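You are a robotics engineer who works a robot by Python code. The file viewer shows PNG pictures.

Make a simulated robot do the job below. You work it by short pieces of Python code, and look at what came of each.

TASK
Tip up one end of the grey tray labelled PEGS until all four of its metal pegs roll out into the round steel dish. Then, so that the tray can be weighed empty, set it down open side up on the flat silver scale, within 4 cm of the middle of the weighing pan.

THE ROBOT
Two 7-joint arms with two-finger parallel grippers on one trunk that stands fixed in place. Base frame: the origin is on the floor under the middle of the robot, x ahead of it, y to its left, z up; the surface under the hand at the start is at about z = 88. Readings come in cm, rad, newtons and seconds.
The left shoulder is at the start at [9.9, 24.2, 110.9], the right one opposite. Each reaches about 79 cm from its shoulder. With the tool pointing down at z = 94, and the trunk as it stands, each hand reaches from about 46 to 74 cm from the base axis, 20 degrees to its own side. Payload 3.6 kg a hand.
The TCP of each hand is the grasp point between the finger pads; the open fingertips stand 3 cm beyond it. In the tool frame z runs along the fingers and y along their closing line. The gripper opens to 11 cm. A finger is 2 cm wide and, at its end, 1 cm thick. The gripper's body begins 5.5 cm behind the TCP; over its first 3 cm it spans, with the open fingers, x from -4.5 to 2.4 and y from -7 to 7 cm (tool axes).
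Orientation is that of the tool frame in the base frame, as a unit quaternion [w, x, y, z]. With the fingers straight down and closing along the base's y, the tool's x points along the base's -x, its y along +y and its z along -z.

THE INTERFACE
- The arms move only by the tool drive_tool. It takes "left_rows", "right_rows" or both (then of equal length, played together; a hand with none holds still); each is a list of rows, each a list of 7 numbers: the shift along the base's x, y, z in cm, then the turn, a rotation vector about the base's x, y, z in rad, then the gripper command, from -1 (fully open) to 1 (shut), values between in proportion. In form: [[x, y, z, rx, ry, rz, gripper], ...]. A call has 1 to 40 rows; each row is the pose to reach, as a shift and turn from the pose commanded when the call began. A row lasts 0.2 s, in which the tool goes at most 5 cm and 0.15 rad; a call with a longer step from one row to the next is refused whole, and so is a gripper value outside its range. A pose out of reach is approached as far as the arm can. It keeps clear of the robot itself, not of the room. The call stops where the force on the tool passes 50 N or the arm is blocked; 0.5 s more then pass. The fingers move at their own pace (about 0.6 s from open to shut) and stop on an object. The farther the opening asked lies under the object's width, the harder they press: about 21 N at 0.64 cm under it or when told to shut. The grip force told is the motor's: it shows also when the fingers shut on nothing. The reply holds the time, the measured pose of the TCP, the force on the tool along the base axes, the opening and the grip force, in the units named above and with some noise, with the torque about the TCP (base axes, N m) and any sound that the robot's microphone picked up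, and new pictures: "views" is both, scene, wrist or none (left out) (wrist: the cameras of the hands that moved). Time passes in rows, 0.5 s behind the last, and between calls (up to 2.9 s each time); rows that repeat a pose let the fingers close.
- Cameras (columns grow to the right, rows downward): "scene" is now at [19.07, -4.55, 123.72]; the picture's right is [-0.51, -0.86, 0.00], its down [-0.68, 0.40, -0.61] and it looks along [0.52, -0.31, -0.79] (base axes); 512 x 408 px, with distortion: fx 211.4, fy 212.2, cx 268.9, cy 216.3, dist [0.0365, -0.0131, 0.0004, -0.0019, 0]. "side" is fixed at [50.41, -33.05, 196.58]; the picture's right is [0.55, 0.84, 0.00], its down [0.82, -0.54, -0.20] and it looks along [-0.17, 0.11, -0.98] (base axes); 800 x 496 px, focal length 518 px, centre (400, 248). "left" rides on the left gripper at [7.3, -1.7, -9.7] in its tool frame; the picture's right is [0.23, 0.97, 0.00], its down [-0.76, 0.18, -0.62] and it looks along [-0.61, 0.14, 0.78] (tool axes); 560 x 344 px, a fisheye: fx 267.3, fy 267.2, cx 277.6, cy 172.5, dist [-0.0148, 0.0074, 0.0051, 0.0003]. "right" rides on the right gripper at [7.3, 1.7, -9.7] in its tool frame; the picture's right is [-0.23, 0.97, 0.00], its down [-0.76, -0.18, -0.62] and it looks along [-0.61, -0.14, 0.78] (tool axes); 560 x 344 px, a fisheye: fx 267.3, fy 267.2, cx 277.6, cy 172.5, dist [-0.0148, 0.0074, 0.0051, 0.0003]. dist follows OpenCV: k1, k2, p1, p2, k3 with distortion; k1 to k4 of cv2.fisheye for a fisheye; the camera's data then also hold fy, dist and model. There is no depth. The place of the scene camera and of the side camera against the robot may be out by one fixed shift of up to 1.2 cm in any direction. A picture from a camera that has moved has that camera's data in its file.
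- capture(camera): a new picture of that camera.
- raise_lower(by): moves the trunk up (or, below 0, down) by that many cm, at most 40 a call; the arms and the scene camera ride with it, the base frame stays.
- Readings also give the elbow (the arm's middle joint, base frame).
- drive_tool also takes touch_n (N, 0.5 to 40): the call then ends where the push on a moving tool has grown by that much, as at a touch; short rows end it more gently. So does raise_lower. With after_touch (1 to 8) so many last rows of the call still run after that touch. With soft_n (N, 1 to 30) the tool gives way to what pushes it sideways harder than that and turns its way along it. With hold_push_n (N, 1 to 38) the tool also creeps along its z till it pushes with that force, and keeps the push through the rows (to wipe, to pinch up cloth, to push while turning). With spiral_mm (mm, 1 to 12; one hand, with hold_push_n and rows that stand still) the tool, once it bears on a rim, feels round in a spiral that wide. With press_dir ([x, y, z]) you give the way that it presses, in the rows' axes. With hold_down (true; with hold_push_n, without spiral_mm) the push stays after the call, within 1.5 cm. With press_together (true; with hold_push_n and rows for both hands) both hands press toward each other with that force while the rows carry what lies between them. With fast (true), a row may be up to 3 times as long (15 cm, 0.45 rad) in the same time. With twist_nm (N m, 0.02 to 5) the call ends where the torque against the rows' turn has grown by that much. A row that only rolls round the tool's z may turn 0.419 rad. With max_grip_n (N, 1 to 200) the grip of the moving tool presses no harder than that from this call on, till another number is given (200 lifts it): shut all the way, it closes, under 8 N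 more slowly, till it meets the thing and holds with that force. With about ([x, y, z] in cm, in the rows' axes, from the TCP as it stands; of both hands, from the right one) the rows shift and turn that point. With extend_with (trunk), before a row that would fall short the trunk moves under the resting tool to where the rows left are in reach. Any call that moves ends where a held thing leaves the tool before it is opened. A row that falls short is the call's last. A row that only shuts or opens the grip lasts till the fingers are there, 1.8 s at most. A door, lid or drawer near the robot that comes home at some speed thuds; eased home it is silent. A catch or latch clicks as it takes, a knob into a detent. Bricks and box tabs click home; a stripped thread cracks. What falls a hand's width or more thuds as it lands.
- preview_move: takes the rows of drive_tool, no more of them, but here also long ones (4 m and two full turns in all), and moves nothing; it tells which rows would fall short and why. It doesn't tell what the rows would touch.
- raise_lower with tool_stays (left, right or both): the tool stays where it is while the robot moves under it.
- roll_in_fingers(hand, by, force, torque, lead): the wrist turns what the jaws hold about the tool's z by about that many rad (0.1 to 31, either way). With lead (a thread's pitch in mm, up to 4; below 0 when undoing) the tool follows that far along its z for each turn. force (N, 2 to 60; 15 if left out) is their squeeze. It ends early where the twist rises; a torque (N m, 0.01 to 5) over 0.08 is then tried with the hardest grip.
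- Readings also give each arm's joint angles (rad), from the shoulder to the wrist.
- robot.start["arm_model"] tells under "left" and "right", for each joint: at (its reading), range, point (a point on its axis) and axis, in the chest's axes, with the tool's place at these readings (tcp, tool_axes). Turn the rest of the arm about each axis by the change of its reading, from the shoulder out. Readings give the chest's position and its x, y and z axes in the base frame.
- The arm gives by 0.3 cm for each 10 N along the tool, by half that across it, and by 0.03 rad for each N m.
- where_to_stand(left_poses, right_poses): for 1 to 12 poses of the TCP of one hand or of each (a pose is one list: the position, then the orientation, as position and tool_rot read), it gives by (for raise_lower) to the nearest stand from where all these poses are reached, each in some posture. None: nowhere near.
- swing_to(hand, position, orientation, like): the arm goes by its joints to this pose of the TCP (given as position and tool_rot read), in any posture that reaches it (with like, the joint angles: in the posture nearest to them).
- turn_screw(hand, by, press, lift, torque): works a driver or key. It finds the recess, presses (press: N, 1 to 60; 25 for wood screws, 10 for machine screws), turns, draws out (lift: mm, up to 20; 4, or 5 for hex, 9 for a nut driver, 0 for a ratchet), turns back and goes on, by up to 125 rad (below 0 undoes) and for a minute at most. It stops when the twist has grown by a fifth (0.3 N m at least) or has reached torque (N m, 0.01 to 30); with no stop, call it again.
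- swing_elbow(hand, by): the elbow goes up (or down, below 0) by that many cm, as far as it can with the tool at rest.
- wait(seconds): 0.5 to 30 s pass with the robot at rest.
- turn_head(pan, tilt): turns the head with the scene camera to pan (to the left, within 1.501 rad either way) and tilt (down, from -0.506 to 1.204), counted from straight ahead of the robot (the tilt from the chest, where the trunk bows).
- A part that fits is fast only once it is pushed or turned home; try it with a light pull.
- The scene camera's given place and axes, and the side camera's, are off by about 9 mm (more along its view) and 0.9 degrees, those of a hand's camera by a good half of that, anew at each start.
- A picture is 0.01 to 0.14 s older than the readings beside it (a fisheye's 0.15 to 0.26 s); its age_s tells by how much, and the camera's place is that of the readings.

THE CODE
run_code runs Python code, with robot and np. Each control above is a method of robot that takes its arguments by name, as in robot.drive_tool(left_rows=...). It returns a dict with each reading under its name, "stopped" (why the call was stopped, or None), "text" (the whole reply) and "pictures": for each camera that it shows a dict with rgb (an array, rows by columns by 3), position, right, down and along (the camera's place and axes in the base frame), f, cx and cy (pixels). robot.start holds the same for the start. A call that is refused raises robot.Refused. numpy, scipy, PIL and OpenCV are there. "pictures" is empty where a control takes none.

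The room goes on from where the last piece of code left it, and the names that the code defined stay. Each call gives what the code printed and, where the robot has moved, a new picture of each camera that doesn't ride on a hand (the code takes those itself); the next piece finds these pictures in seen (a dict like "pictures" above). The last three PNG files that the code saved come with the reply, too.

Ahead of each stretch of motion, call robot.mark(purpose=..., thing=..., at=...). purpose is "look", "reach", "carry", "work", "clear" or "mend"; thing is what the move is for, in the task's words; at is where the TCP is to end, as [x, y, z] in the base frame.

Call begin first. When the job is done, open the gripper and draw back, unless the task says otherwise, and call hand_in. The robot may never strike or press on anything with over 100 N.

Request:
begin()

```text
The code runs in /workdir/runs/start0.
clock: 0.0
left_position: [40.78, -6.09, 118.13]
left_tool_rot: [0.0, 0.0, 1.0, 0.001]
left_wrist_force: [-0.3, -0.6, 0.3]
left_moment: [0.0, -0.02, 0.02]
left_finger_gap: 11.0
left_gripper_force: 0.0
left_joint angles: [2.525, 0.0, -1.599, 1.344, -1.567, 2.101, -2.477]
left_elbow: [33.19, 21.38, 131.66]
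right_position: [39.02, -41.63, 130.01]
right_tool_rot: [0.0, 0.0, 1.0, 0.0]
right_wrist_force: [-1.1, -0.6, 0.1]
right_moment: [0.0, 0.0, 0.01]
right_finger_gap: 11.04
right_gripper_force: 0.0
right_joint angles: [2.658, -0.279, 1.478, 1.321, -1.178, -2.745, -0.087]
right_elbow: [29.6, -17.83, 134.64]
trunk travel left (down, up): [-22.6, 53.7]
chest position: [8.08, -0.07, 111.34]
chest axes: [[0.9751, 0.0, -0.2219], [0.0, 1.0, 0.0001], [0.2219, -0.0001, 0.9751]]
head pan, tilt: [-0.531, 0.918]
at 0 s; pictures: scene, side
```

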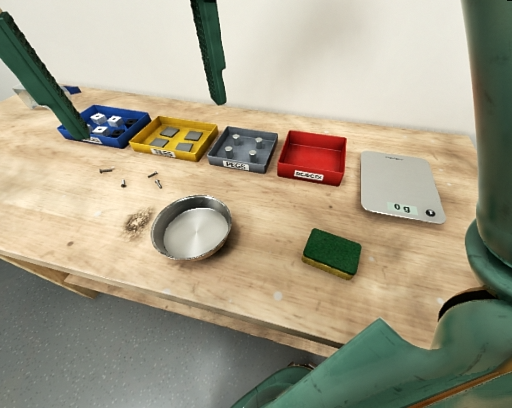

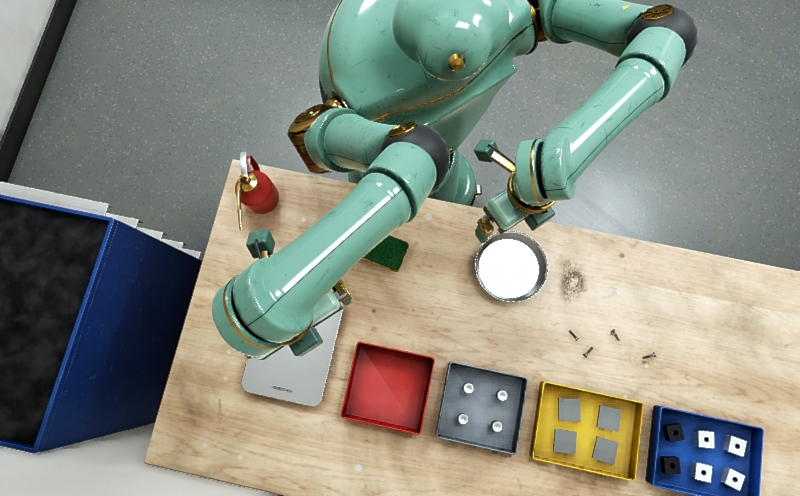

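```python
from PIL import Image
import cv2
S=robot.start
print(S.keys())
for k,v in S['pictures'].items():
    print(k,{a:b for a,b in v.items() if a!='rgb'})
print(S['arm_model'])
def crop(p,box,s,name):
    im=Image.fromarray(p['rgb']).crop(box)
    im=im.resize((int(im.width*s),int(im.height*s)),Image.BICUBIC); im.save(name)
crop(S['pictures']['scene'],(130,100,330,280),5,'a.png')
crop(S['pictures']['side'],(410,215,600,475),4.5,'b.png')
l=robot.capture(camera='left'); print(l.keys())
Image.fromarray(l['pictures']['left']['rgb']).resize((1120,688),Image.BICUBIC).save('c.png')
print({a:b for a,b in l['pictures']['left'].items() if a!='rgb'})
```

```text
dict_keys(['stopped', 'text', 'clock', 'left_position', 'left_tool_rot', 'left_wrist_force', 'left_moment', 'left_finger_gap', 'left_gripper_force', 'left_joint angles', 'left_elbow', 'right_position', 'right_tool_rot', 'right_wrist_force', 'right_moment', 'right_finger_gap', 'right_gripper_force', 'right_joint angles', 'right_elbow', 'trunk travel left (down, up)', 'chest position', 'chest axes', 'head pan, tilt', 'pictures', 'arm_model'])
scene {'position': array([ 19.07,  -4.55, 123.72]), 'right': array([-5.066e-01, -8.622e-01,  2.000e-04]), 'down': array([-0.6849,  0.4023, -0.6074]), 'along': array([ 0.5236, -0.3079, -0.7944]), 'f': 211.4, 'cx': 268.9, 'cy': 216.3, 'fy': 212.2, 'dist': array([ 0.0365, -0.0131,  0.0004, -0.0019,  0.    ]), 'model': 'radial', 'age_s': 0.091}
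right {'position': array([ 31.72, -39.92, 139.68]), 'right': array([ 2.278e-01,  9.737e-01, -3.000e-04]), 'down': array([ 0.7614, -0.178 ,  0.6234]), 'along': array([ 0.6069, -0.1423, -0.7819]), 'f': 267.3, 'cx': 277.6, 'cy': 172.5, 'fy': 267.2, 'dist': array([-0.0148,  0.0074,  0.0051,  0.0003]), 'model': 'fisheye', 'age_s': 0.17}
left {'position': array([ 33.31,  -7.84, 127.85]), 'right': array([-0.2275,  0.9738,  0.0012]), 'down': array([0.7615, 0.1771, 0.6235]), 'along': array([ 0.6069,  0.1428, -0.7818]), 'f': 267.3, 'cx': 277.6, 'cy': 172.5, 'fy': 267.2, 'dist': array([-0.0148,  0.0074,  0.0051,  0.0003]), 'model': 'fisheye', 'age_s': 0.242}
side {'position': array([ 50.41, -33.05, 196.58]), 'right': array([0.5496, 0.8355, 0.    ]), 'down': array([ 0.8183, -0.5383, -0.2015]), 'along': array([-0.1684,  0.1107, -0.9795]), 'f': 518.5, 'cx': 400.0, 'cy': 248.0, 'age_s': 0.099}
{'left': {'at': [2.52514, -0.00052, -1.59925, 1.34303, -1.56731, 2.10155, -2.47697], 'range': [[-1.15192, 2.96706], [-0.40143, 2.56563], [-2.56563, 2.56563], [0.03491, 2.51327], [-2.86234, 2.86234], [-2.86234, 2.86234], [-3.00197, 3.00197]], 'point': [[1.93, 17.38, 0.01], [1.93, 24.18, 0.01], [7.34, 24.18, 7.65], [20.02, 21.25, 25.43], [23.06, 12.94, 29.31], [26.05, -6.14, 32.6], [27.27, -6.14, 27.23]], 'axis': [[0.0, -1.0, 0.0001], [-0.8163, 0.0001, 0.5777], [-0.5777, 0.0005, -0.8163], [0.8159, 0.0284, -0.5774], [-0.1527, 0.9739, -0.1679], [0.4089, 0.6822, 0.6062], [-0.2226, 0.0003, 0.9749]], 'slides': [False, False, False, False, False, False, False], 'tcp': [30.27, -6.14, 14.07], 'tool_axes': [[-0.9749, -0.0007, -0.2226], [-0.0007, 1.0, -0.0004], [0.2226, -0.0003, -0.9749]]}, 'right': {'at': [2.65761, -0.27995, 1.47829, 1.32087, -1.17827, -2.7454, -0.08779], 'range': [[-1.15192, 2.96706], [-0.40143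, 2.56563], [-2.56563, 2.56563], [0.03491, 2.51327], [-2.86234, 2.86234], [-2.86234, 2.86234], [-3.00197, 3.00197]], 'point': [[1.93, -17.35, 0.02], [1.93, -24.16, 0.02], [6.11, -21.57, 7.98], [16.0, -18.32, 27.4], [18.66, -24.77, 34.1], [21.7, -41.59, 43.66], [22.92, -41.59, 38.3]], 'axis': [[0.0, -1.0, 0.0001], [0.8854, -0.0001, -0.4648], [0.4467, 0.2764, 0.8509], [0.8935, -0.0888, -0.4402], [0.1552, -0.8588, 0.4882], [0.0365, -0.8626, -0.5046], [0.2216, -0.0001, -0.9751]], 'slides': [False, False, False, False, False, False, False], 'tcp': [25.91, -41.59, 25.13], 'tool_axes': [[-0.9751, 0.0004, -0.2216], [0.0004, 1.0, 0.0], [0.2216, -0.0001, -0.9751]]}}
dict_keys(['stopped', 'text', 'taken', 'pictures'])
{'position': array([ 33.31,  -7.84, 127.85]), 'right': array([-0.2275,  0.9738,  0.0012]), 'down': array([0.7615, 0.1771, 0.6235]), 'along': array([ 0.6069,  0.1428, -0.7818]), 'f': 267.3, 'cx': 277.6, 'cy': 172.5, 'fy': 267.2, 'dist': array([-0.0148,  0.0074,  0.0051,  0.0003]), 'model': 'fisheye', 'age_s': 0.242}
at 0 s; pictures: a.png, b.png, c.png
```

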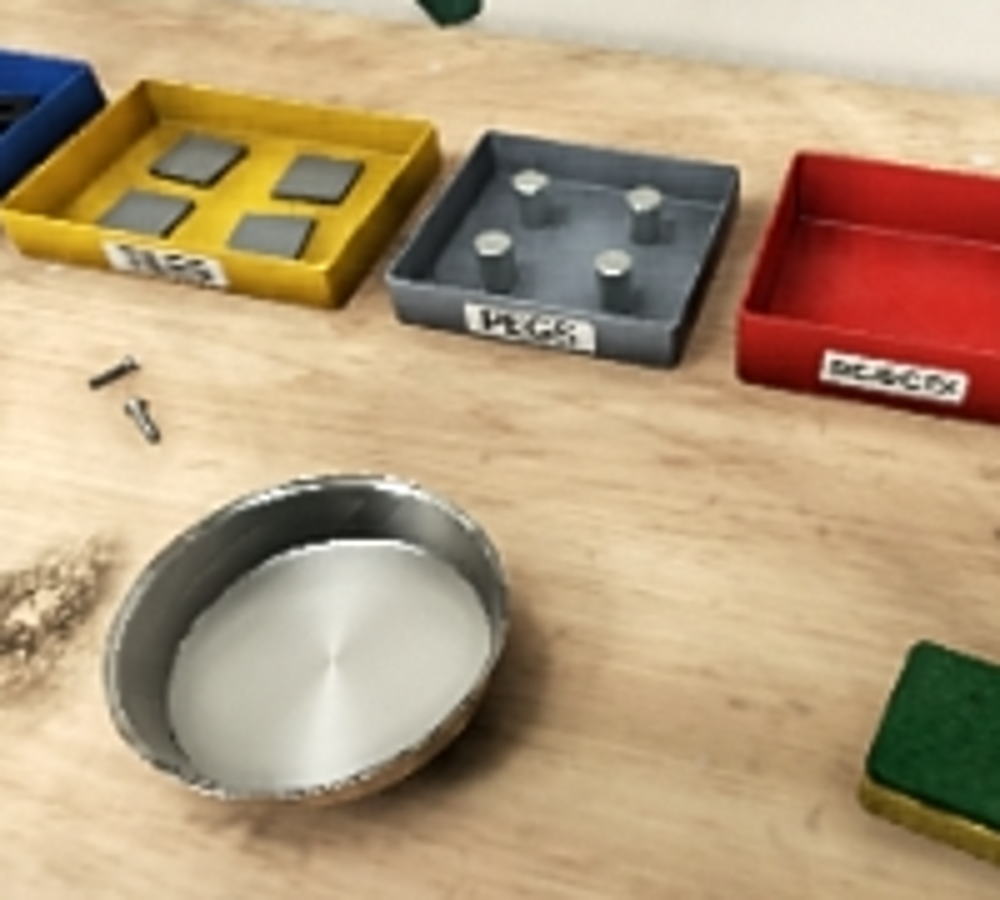

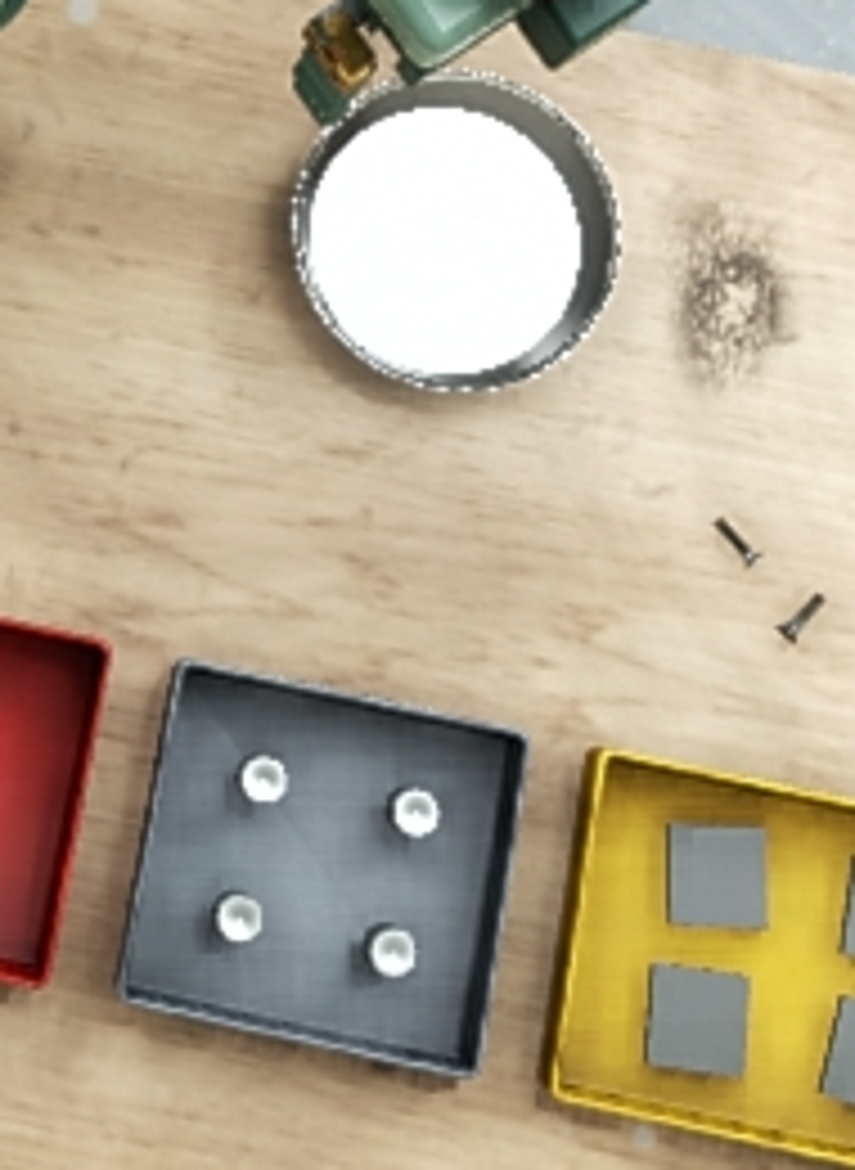

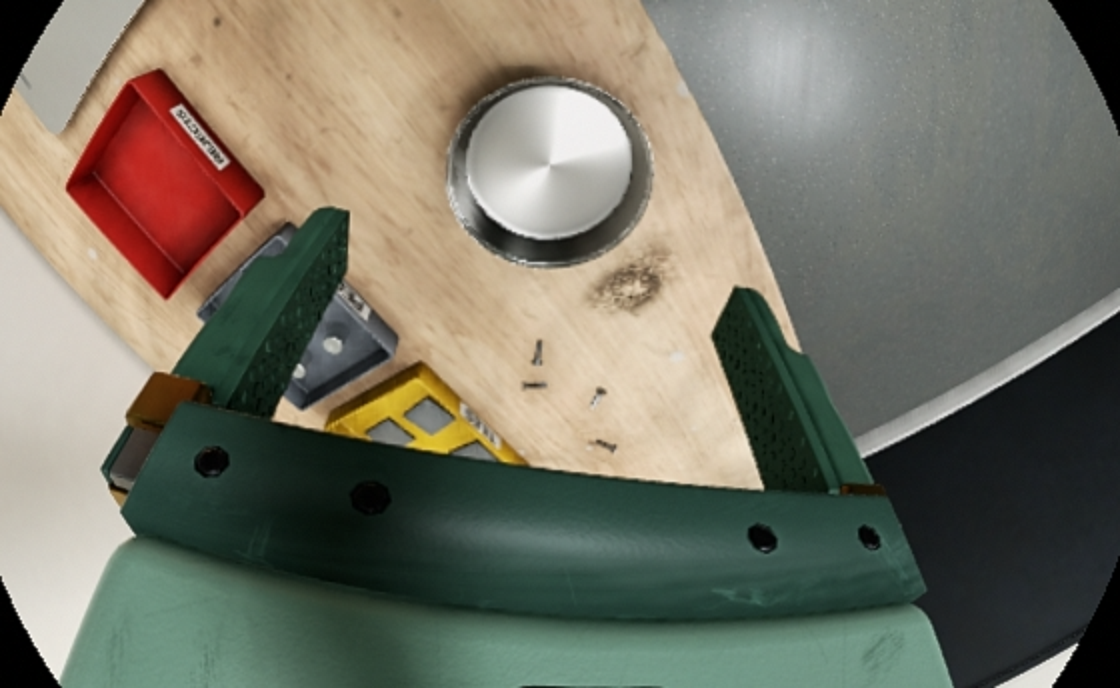

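```python
P0=dict(S['pictures'])
def Kmat(p): return np.array([[p['f'],0,p['cx']],[0,p.get('fy',p['f']),p['cy']],[0,0,1.]])
def ray(p,uv):
    uv=np.array(uv,float).reshape(1,1,2); K=Kmat(p)
    if p.get('model')=='fisheye': n=cv2.fisheye.undistortPoints(uv,K,np.array(p['dist'],float)).ravel()
    elif p.get('model')=='radial': n=cv2.undistortPoints(uv,K,np.array(p['dist'],float)).ravel()
    else: n=np.array([(uv[0,0,0]-p['cx'])/p['f'],(uv[0,0,1]-p['cy'])/p['f']])
    d=n[0]*p['right']+n[1]*p['down']+p['along']
    return np.array(p['position'],float), d/np.linalg.norm(d)
def atz(p,uv,z):
    o,d=ray(p,uv); return o+d*(z-o[2])/d[2]
def proj(p,X):
    X=np.atleast_2d(np.array(X,float))-p['position']
    c=np.stack([X@p['right'],X@p['down'],X@p['along']],1); K=Kmat(p)
    if p.get('model')=='fisheye': return cv2.fisheye.projectPoints(c.reshape(-1,1,3),np.zeros(3),np.zeros(3),K,np.array(p['dist'],float))[0].reshape(-1,2)
    return cv2.projectPoints(c,np.zeros(3),np.zeros(3),K,np.array(p.get('dist',np.zeros(5)),float))[0].reshape(-1,2)
def tri(obs):
    A=np.zeros((3,3));b=np.zeros(3);R=[]
    for p,uv in obs:
        o,d=ray(p,uv);M=np.eye(3)-np.outer(d,d);A+=M;b+=M@o;R.append((o,M))
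    x=np.linalg.solve(A,b)
    return x,[round(float(np.linalg.norm(M@(x-o))),2) for o,M in R]
np.set_printoptions(precision=2,suppress=True)
Image.fromarray(P0['right']['rgb']).resize((1120,688),Image.BICUBIC).save('a.png')
crop(P0['scene'],(195,115,295,185),10,'b.png')
crop(P0['side'],(425,350,540,465),8,'c.png')
```

```text
at 0 s; pictures: a.png, b.png, c.png
```

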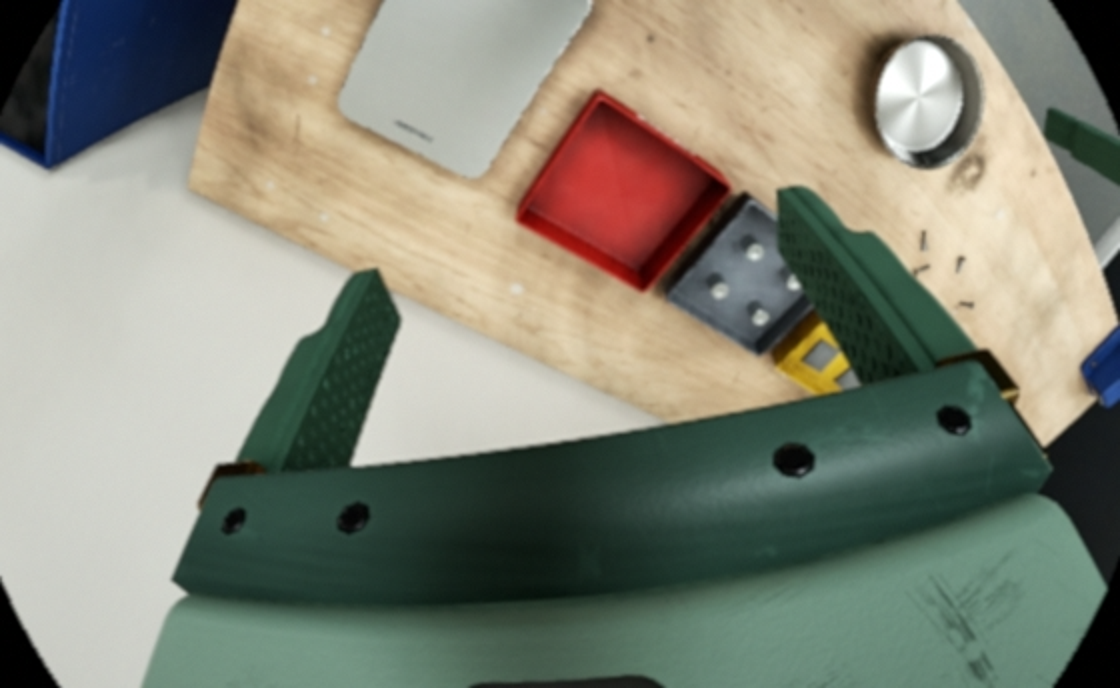

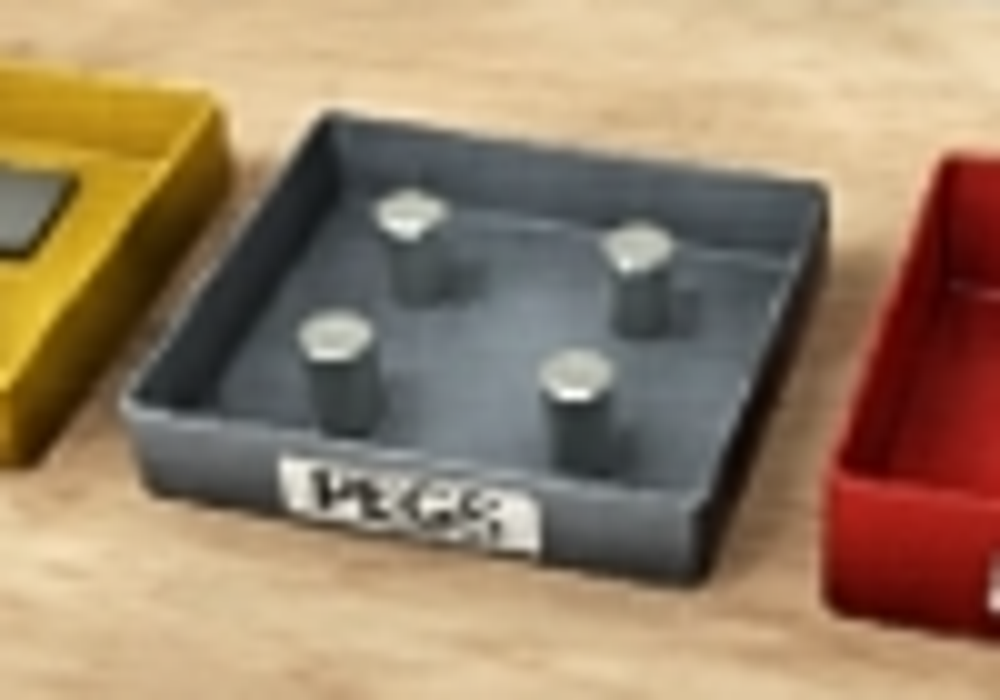

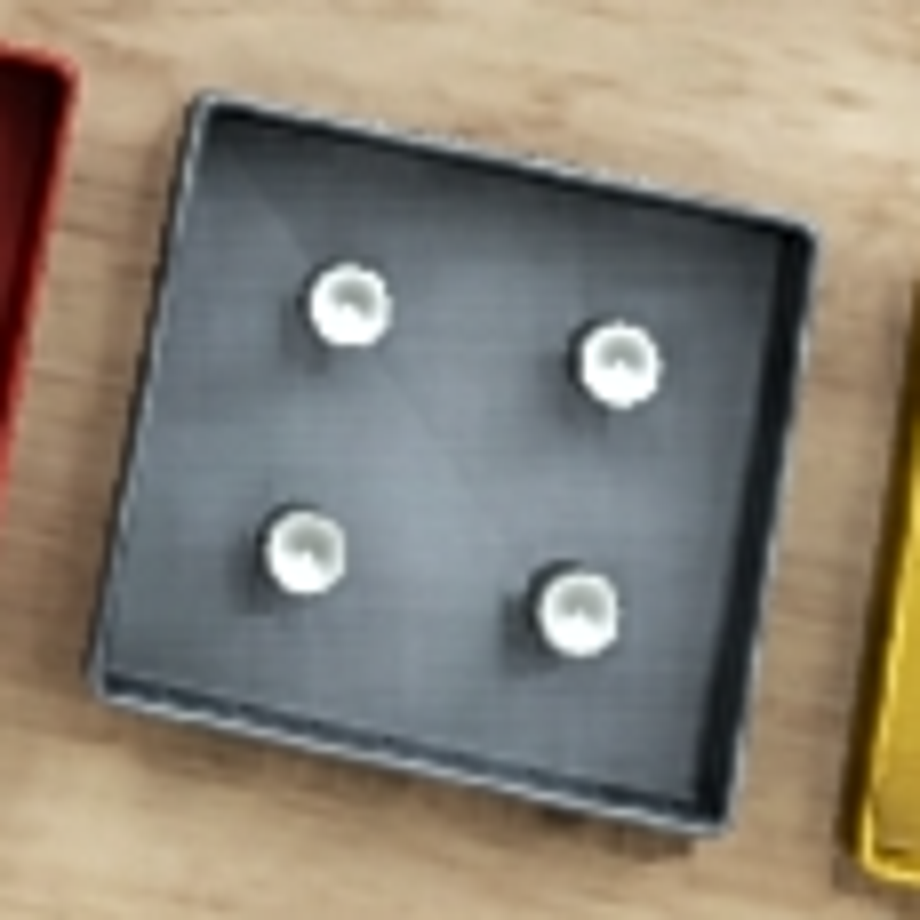

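```python
sc,sd,L0,R0=P0['scene'],P0['side'],P0['left'],P0['right']
fs=lambda x,y:(195+x/10-.5,115+y/10-.5)
fd=lambda x,y:(425+x/8-.5,350+y/8-.5)
h=lambda x,y:(x/2-.5,y/2-.5)
pts={
'nearL':[(sc,fs(124,405)),(sd,fd(817,225)),(L0,h(394,352))],
'nearR':[(sc,fs(708,495)),(sd,fd(198,92)),(R0,h(748,195)),(L0,h(283,228))],
'farL':[(sc,fs(326,113)),(sd,fd(728,835)),(R0,h(760,355)),(L0,h(300,409))],
'farR':[(sc,fs(828,188)),(sd,fd(92,697)),(R0,h(667,297)),(L0,h(198,315))],
'pegNL':[(sc,fs(337,336)),(sd,fd(619,365)),(L0,h(333,345))],
'pegNR':[(sc,fs(578,374)),(sd,fd(350,305)),(R0,h(755,252))],
'pegFL':[(sc,fs(410,213)),(sd,fd(578,612)),(R0,h(760,317))],
'pegFR':[(sc,fs(638,247)),(sd,fd(305,551)),(R0,h(719,290))],
'dishc':[(sc,(130+333/5-.5,100+665/5-.5)),(sd,(410+446/4.5-.5,215+241/4.5-.5)),(L0,h(550,165)),(R0,h(919,98))],
'screw1':[(sc,(130+142/5-.5,100+420/5-.5)),(sd,(410+737/4.5-.5,215+541/4.5-.5)),(L0,h(538,352)),(R0,h(923,240))],
'screw2':[(sc,(130+113/5-.5,100+374/5-.5)),(sd,(410+802/4.5-.5,215+616/4.5-.5)),(L0,h(534,385)),(R0,h(922,269))],
}
for k,o in pts.items():
    print(k,*tri(o),'|',tri(o[:2])[0])
for k in ['screw1','screw2','dishc']:
    print(k,[atz(p,uv,88.3) for p,uv in pts[k]])
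for k in ['nearL','nearR','farL','farR']:
    print(k,[atz(p,uv,91.5) for p,uv in pts[k]])
crop(sc,(345,135,460,235),8,'a.png')
crop(sd,(225,270,365,420),6,'b.png')
crop(L0,(200,20,350,150),7,'c.png')
```

```text
nearL [ 67.97 -14.8   88.96] [0.56, 0.61, 1.11] | [ 68.24 -14.24  88.61]
nearR [ 55.98 -25.56  89.82] [0.34, 0.92, 0.68, 1.02] | [ 56.86 -25.53  89.03]
farL [ 77.76 -24.87  89.92] [0.82, 0.73, 0.8, 1.51] | [ 78.79 -24.68  88.61]
farR [ 66.67 -35.81  89.99] [0.84, 0.69, 0.71, 1.37] | [ 67.54 -35.88  88.63]
pegNL [ 67.97 -20.94  89.23] [0.73, 0.57, 1.16] | [ 68.27 -20.4   88.58]
pegNR [ 63.02 -24.91  89.11] [0.3, 0.41, 0.52] | [ 63.33 -25.24  88.69]
pegFL [ 72.26 -24.36  89.03] [0.26, 0.37, 0.49] | [ 72.53 -24.66  88.64]
pegFR [ 67.38 -29.26  88.97] [0.18, 0.29, 0.37] | [ 67.59 -29.51  88.73]
dishc [47.07 -4.02 88.2 ] [0.63, 0.96, 1.13, 1.01] | [47.94 -3.6  86.2 ]
screw1 [66.18 -0.77 87.23] [0.56, 0.65, 1.2, 0.99] | [67.01 -0.34 85.98]
screw2 [70.59 -0.26 87.18] [0.67, 0.59, 1.2, 1.09] | [71.45  0.15 85.82]
screw1 [array([64.06, -0.63, 88.3 ]), array([66.67, -1.  , 88.3 ]), array([65.12, -2.14, 88.3 ]), array([65.49, -0.42, 88.3 ])]
screw2 [array([68.01, -0.18, 88.3 ]), array([70.98, -0.57, 88.3 ]), array([69.41, -1.65, 88.3 ]), array([69.94,  0.2 , 88.3 ])]
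dishc [array([46.25, -3.81, 88.3 ]), array([48.04, -4.  , 88.3 ]), array([46.77, -5.13, 88.3 ]), array([46.93, -2.89, 88.3 ])]
nearL [array([ 64.15, -13.51,  91.5 ]), array([ 67.8 , -14.67,  91.5 ]), array([ 65.54, -15.37,  91.5 ])]
nearR [array([ 54.07, -24.15,  91.5 ]), array([ 56.79, -25.58,  91.5 ]), array([ 54.66, -25.6 ,  91.5 ]), array([ 54.59, -25.69,  91.5 ])]
farL [array([ 73.8, -23.1,  91.5]), array([ 78.07, -24.81,  91.5 ]), array([ 76.21, -24.56,  91.5 ]), array([ 76. , -25.7,  91.5])]
farR [array([ 63.54, -33.36,  91.5 ]), array([ 67.12, -35.76,  91.5 ]), array([ 65.2 , -35.34,  91.5 ]), array([ 65.7 , -36.32,  91.5 ])]
at 0 s; pictures: a.png, b.png, c.png
```

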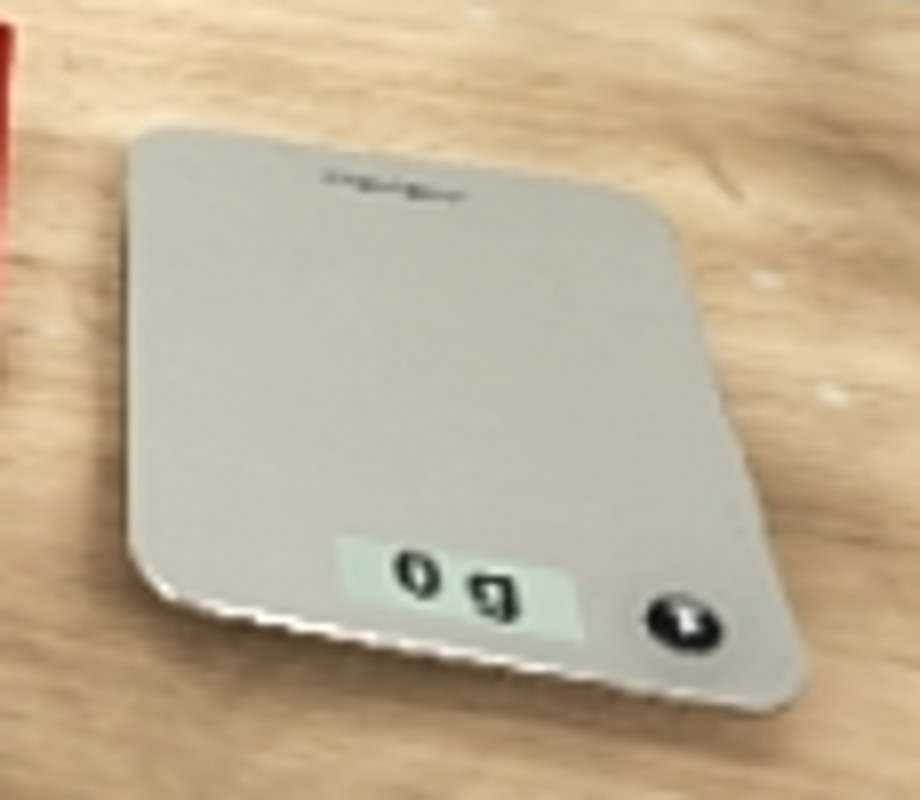

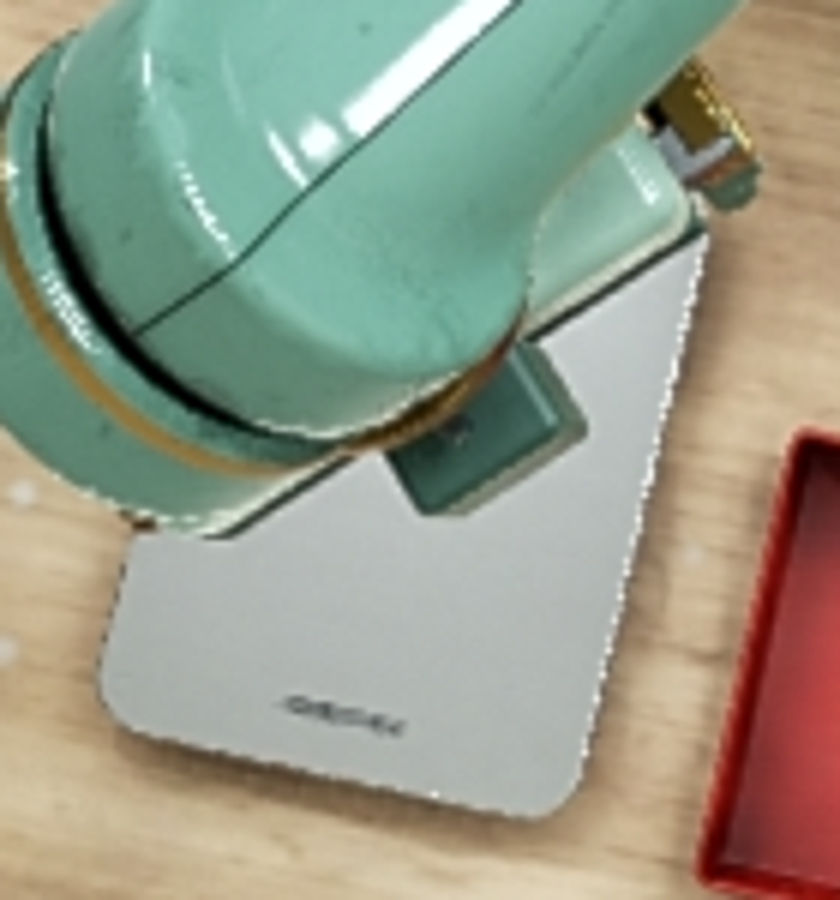

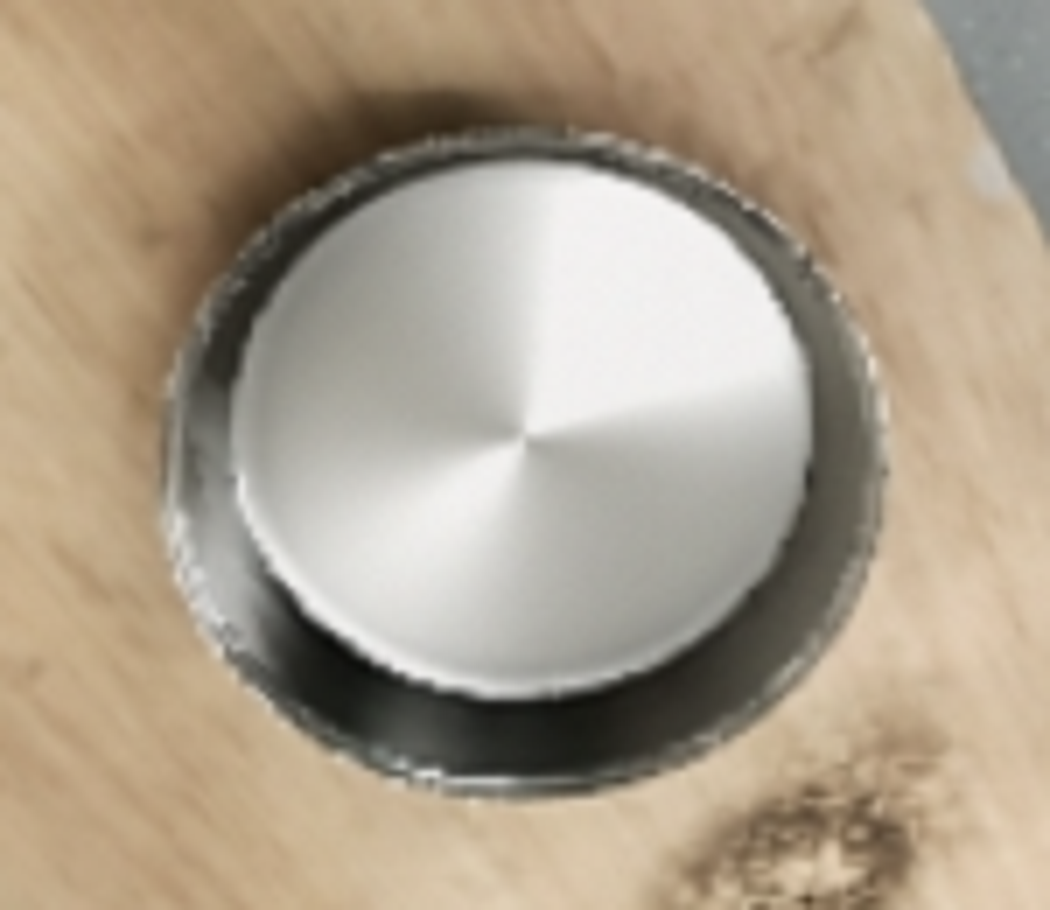

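```python
def avg(cam,n=5):
    ps=[robot.capture(camera=cam)['pictures'][cam] for i in range(n)]
    p=dict(ps[-1]); p['rgb']=np.mean([q['rgb'].astype(float) for q in ps],0).round().astype(np.uint8); return p
sc,sd,L0,R0=[avg(c) for c in ['scene','side','left','right']]
crop(sc,(0,0,256,280),5,'a.png')
crop(sc,(256,90,512,350),5,'b.png')
crop(sd,(130,130,450,496),4,'c.png')
```

```text
at 0 s; pictures: a.png, b.png, c.png
```

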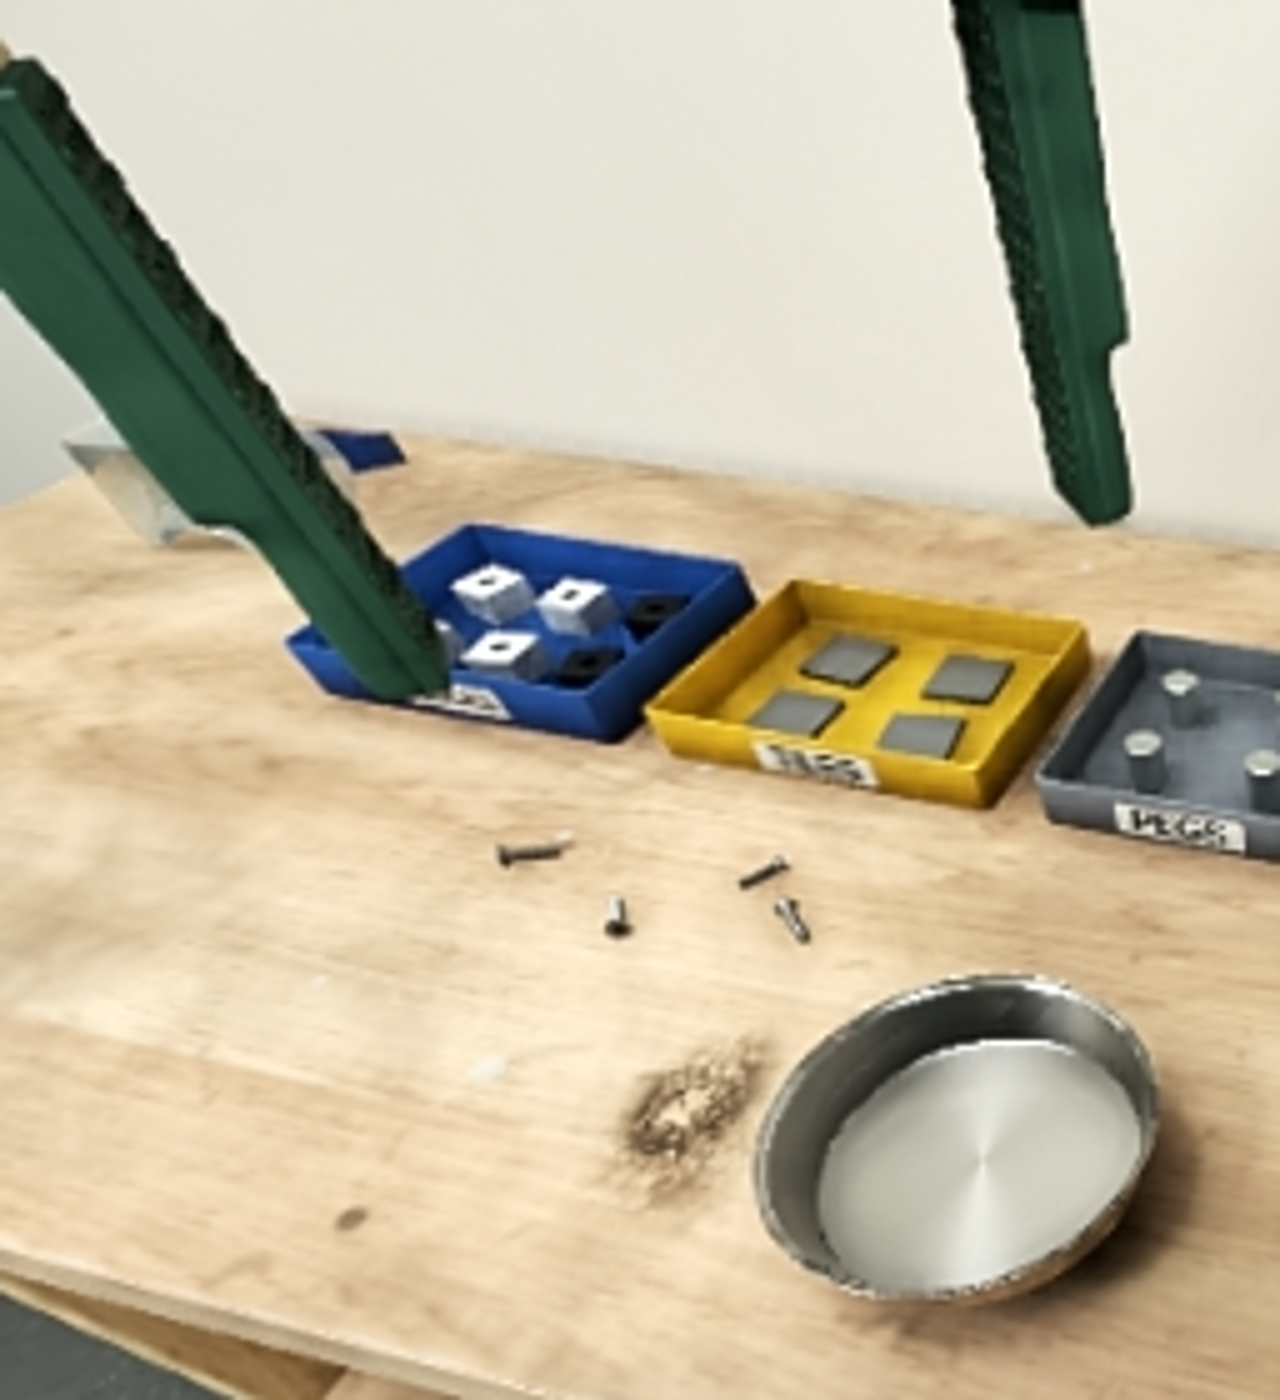

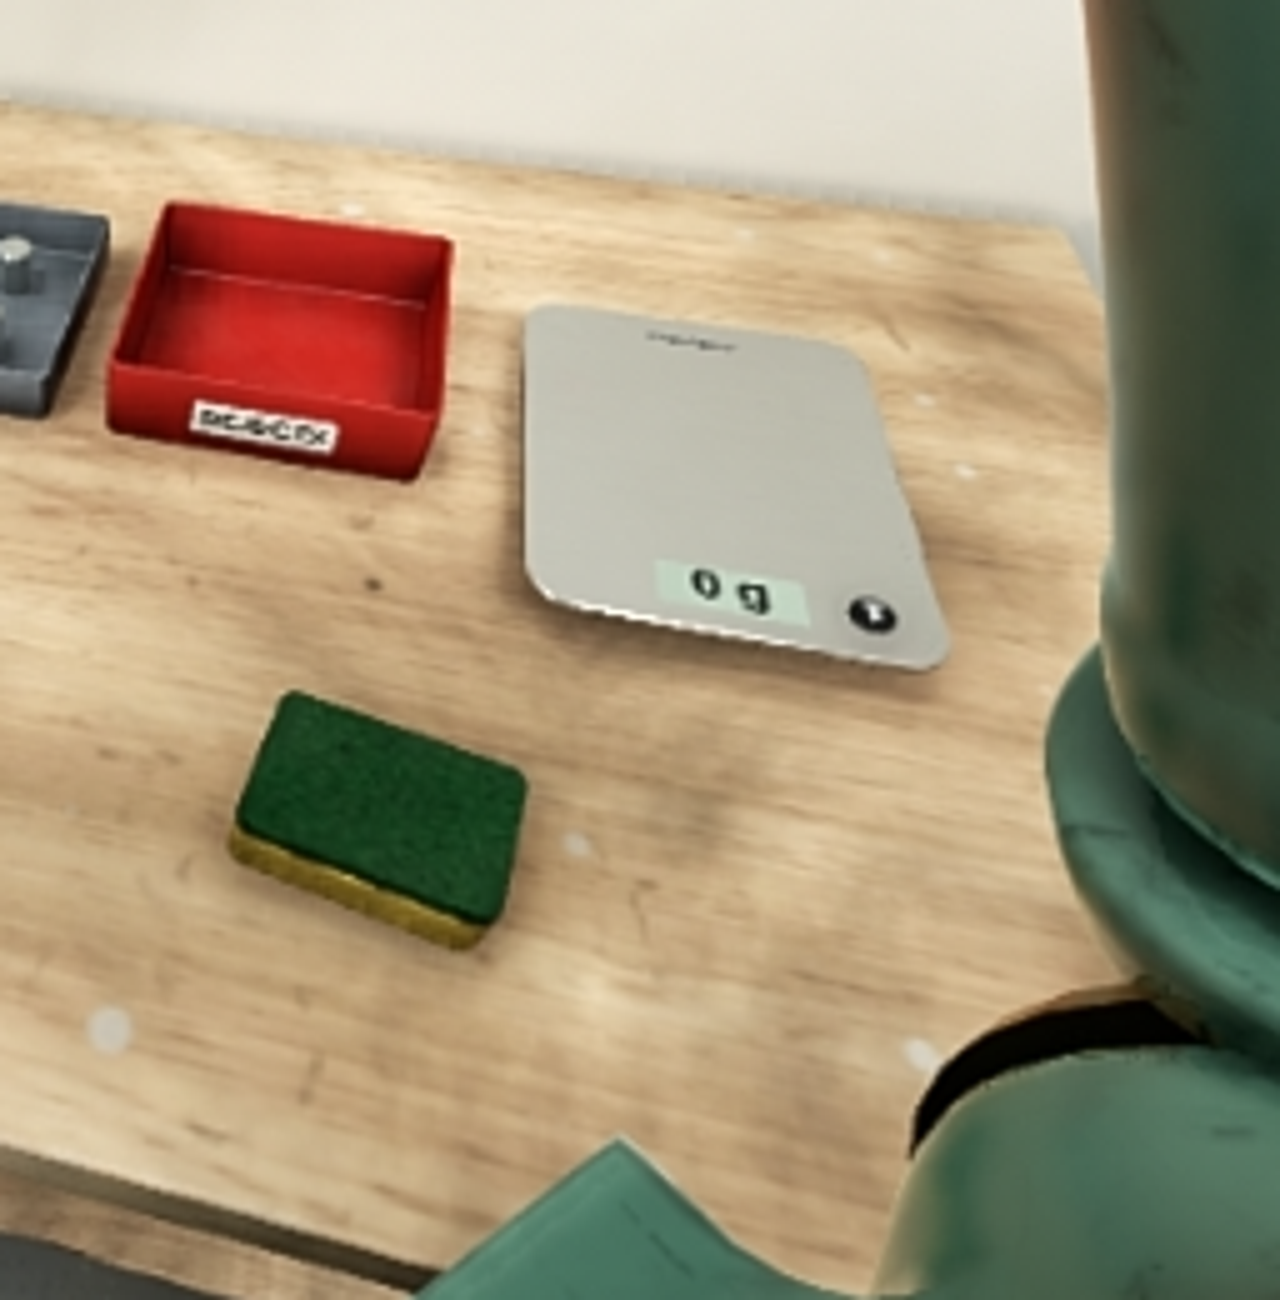

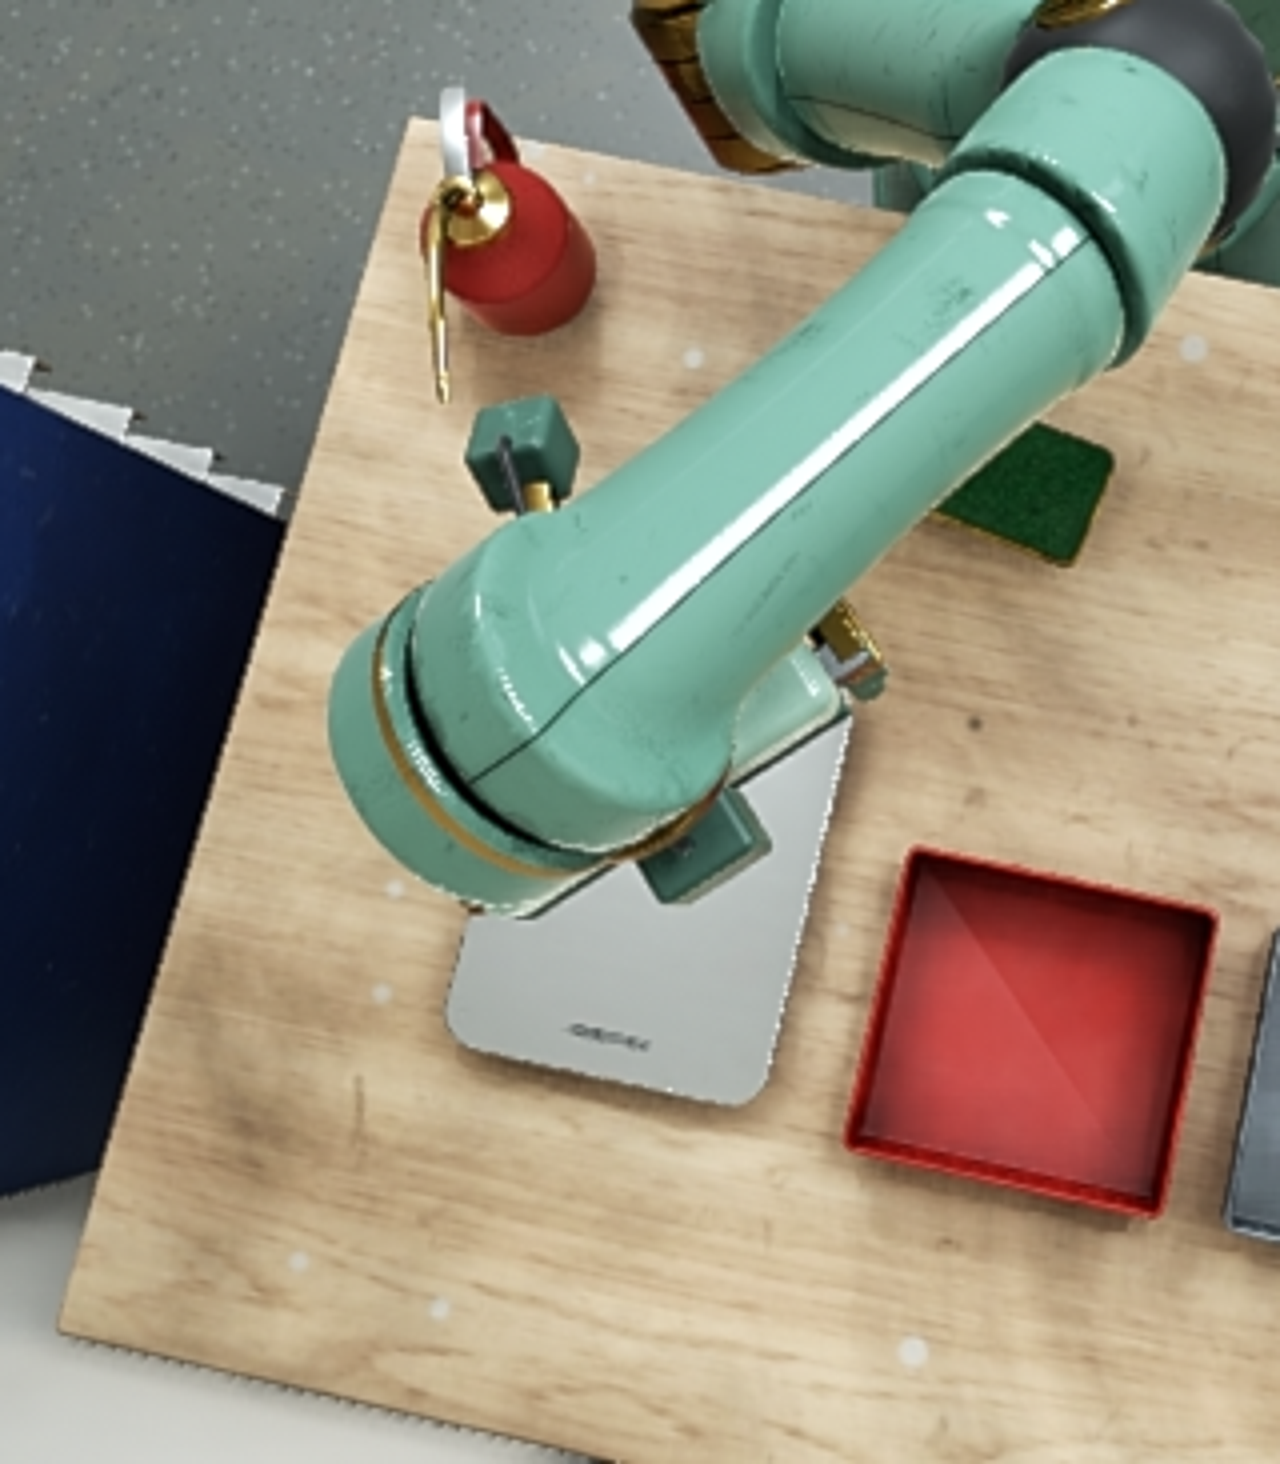

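```python
crop(sd,(450,120,800,496),4,'a.png')
crop(L0,(0,0,440,260),3.5,'b.png')
crop(R0,(80,0,560,240),3.2,'c.png')
```

```text
at 0 s; pictures: a.png, b.png, c.png
```

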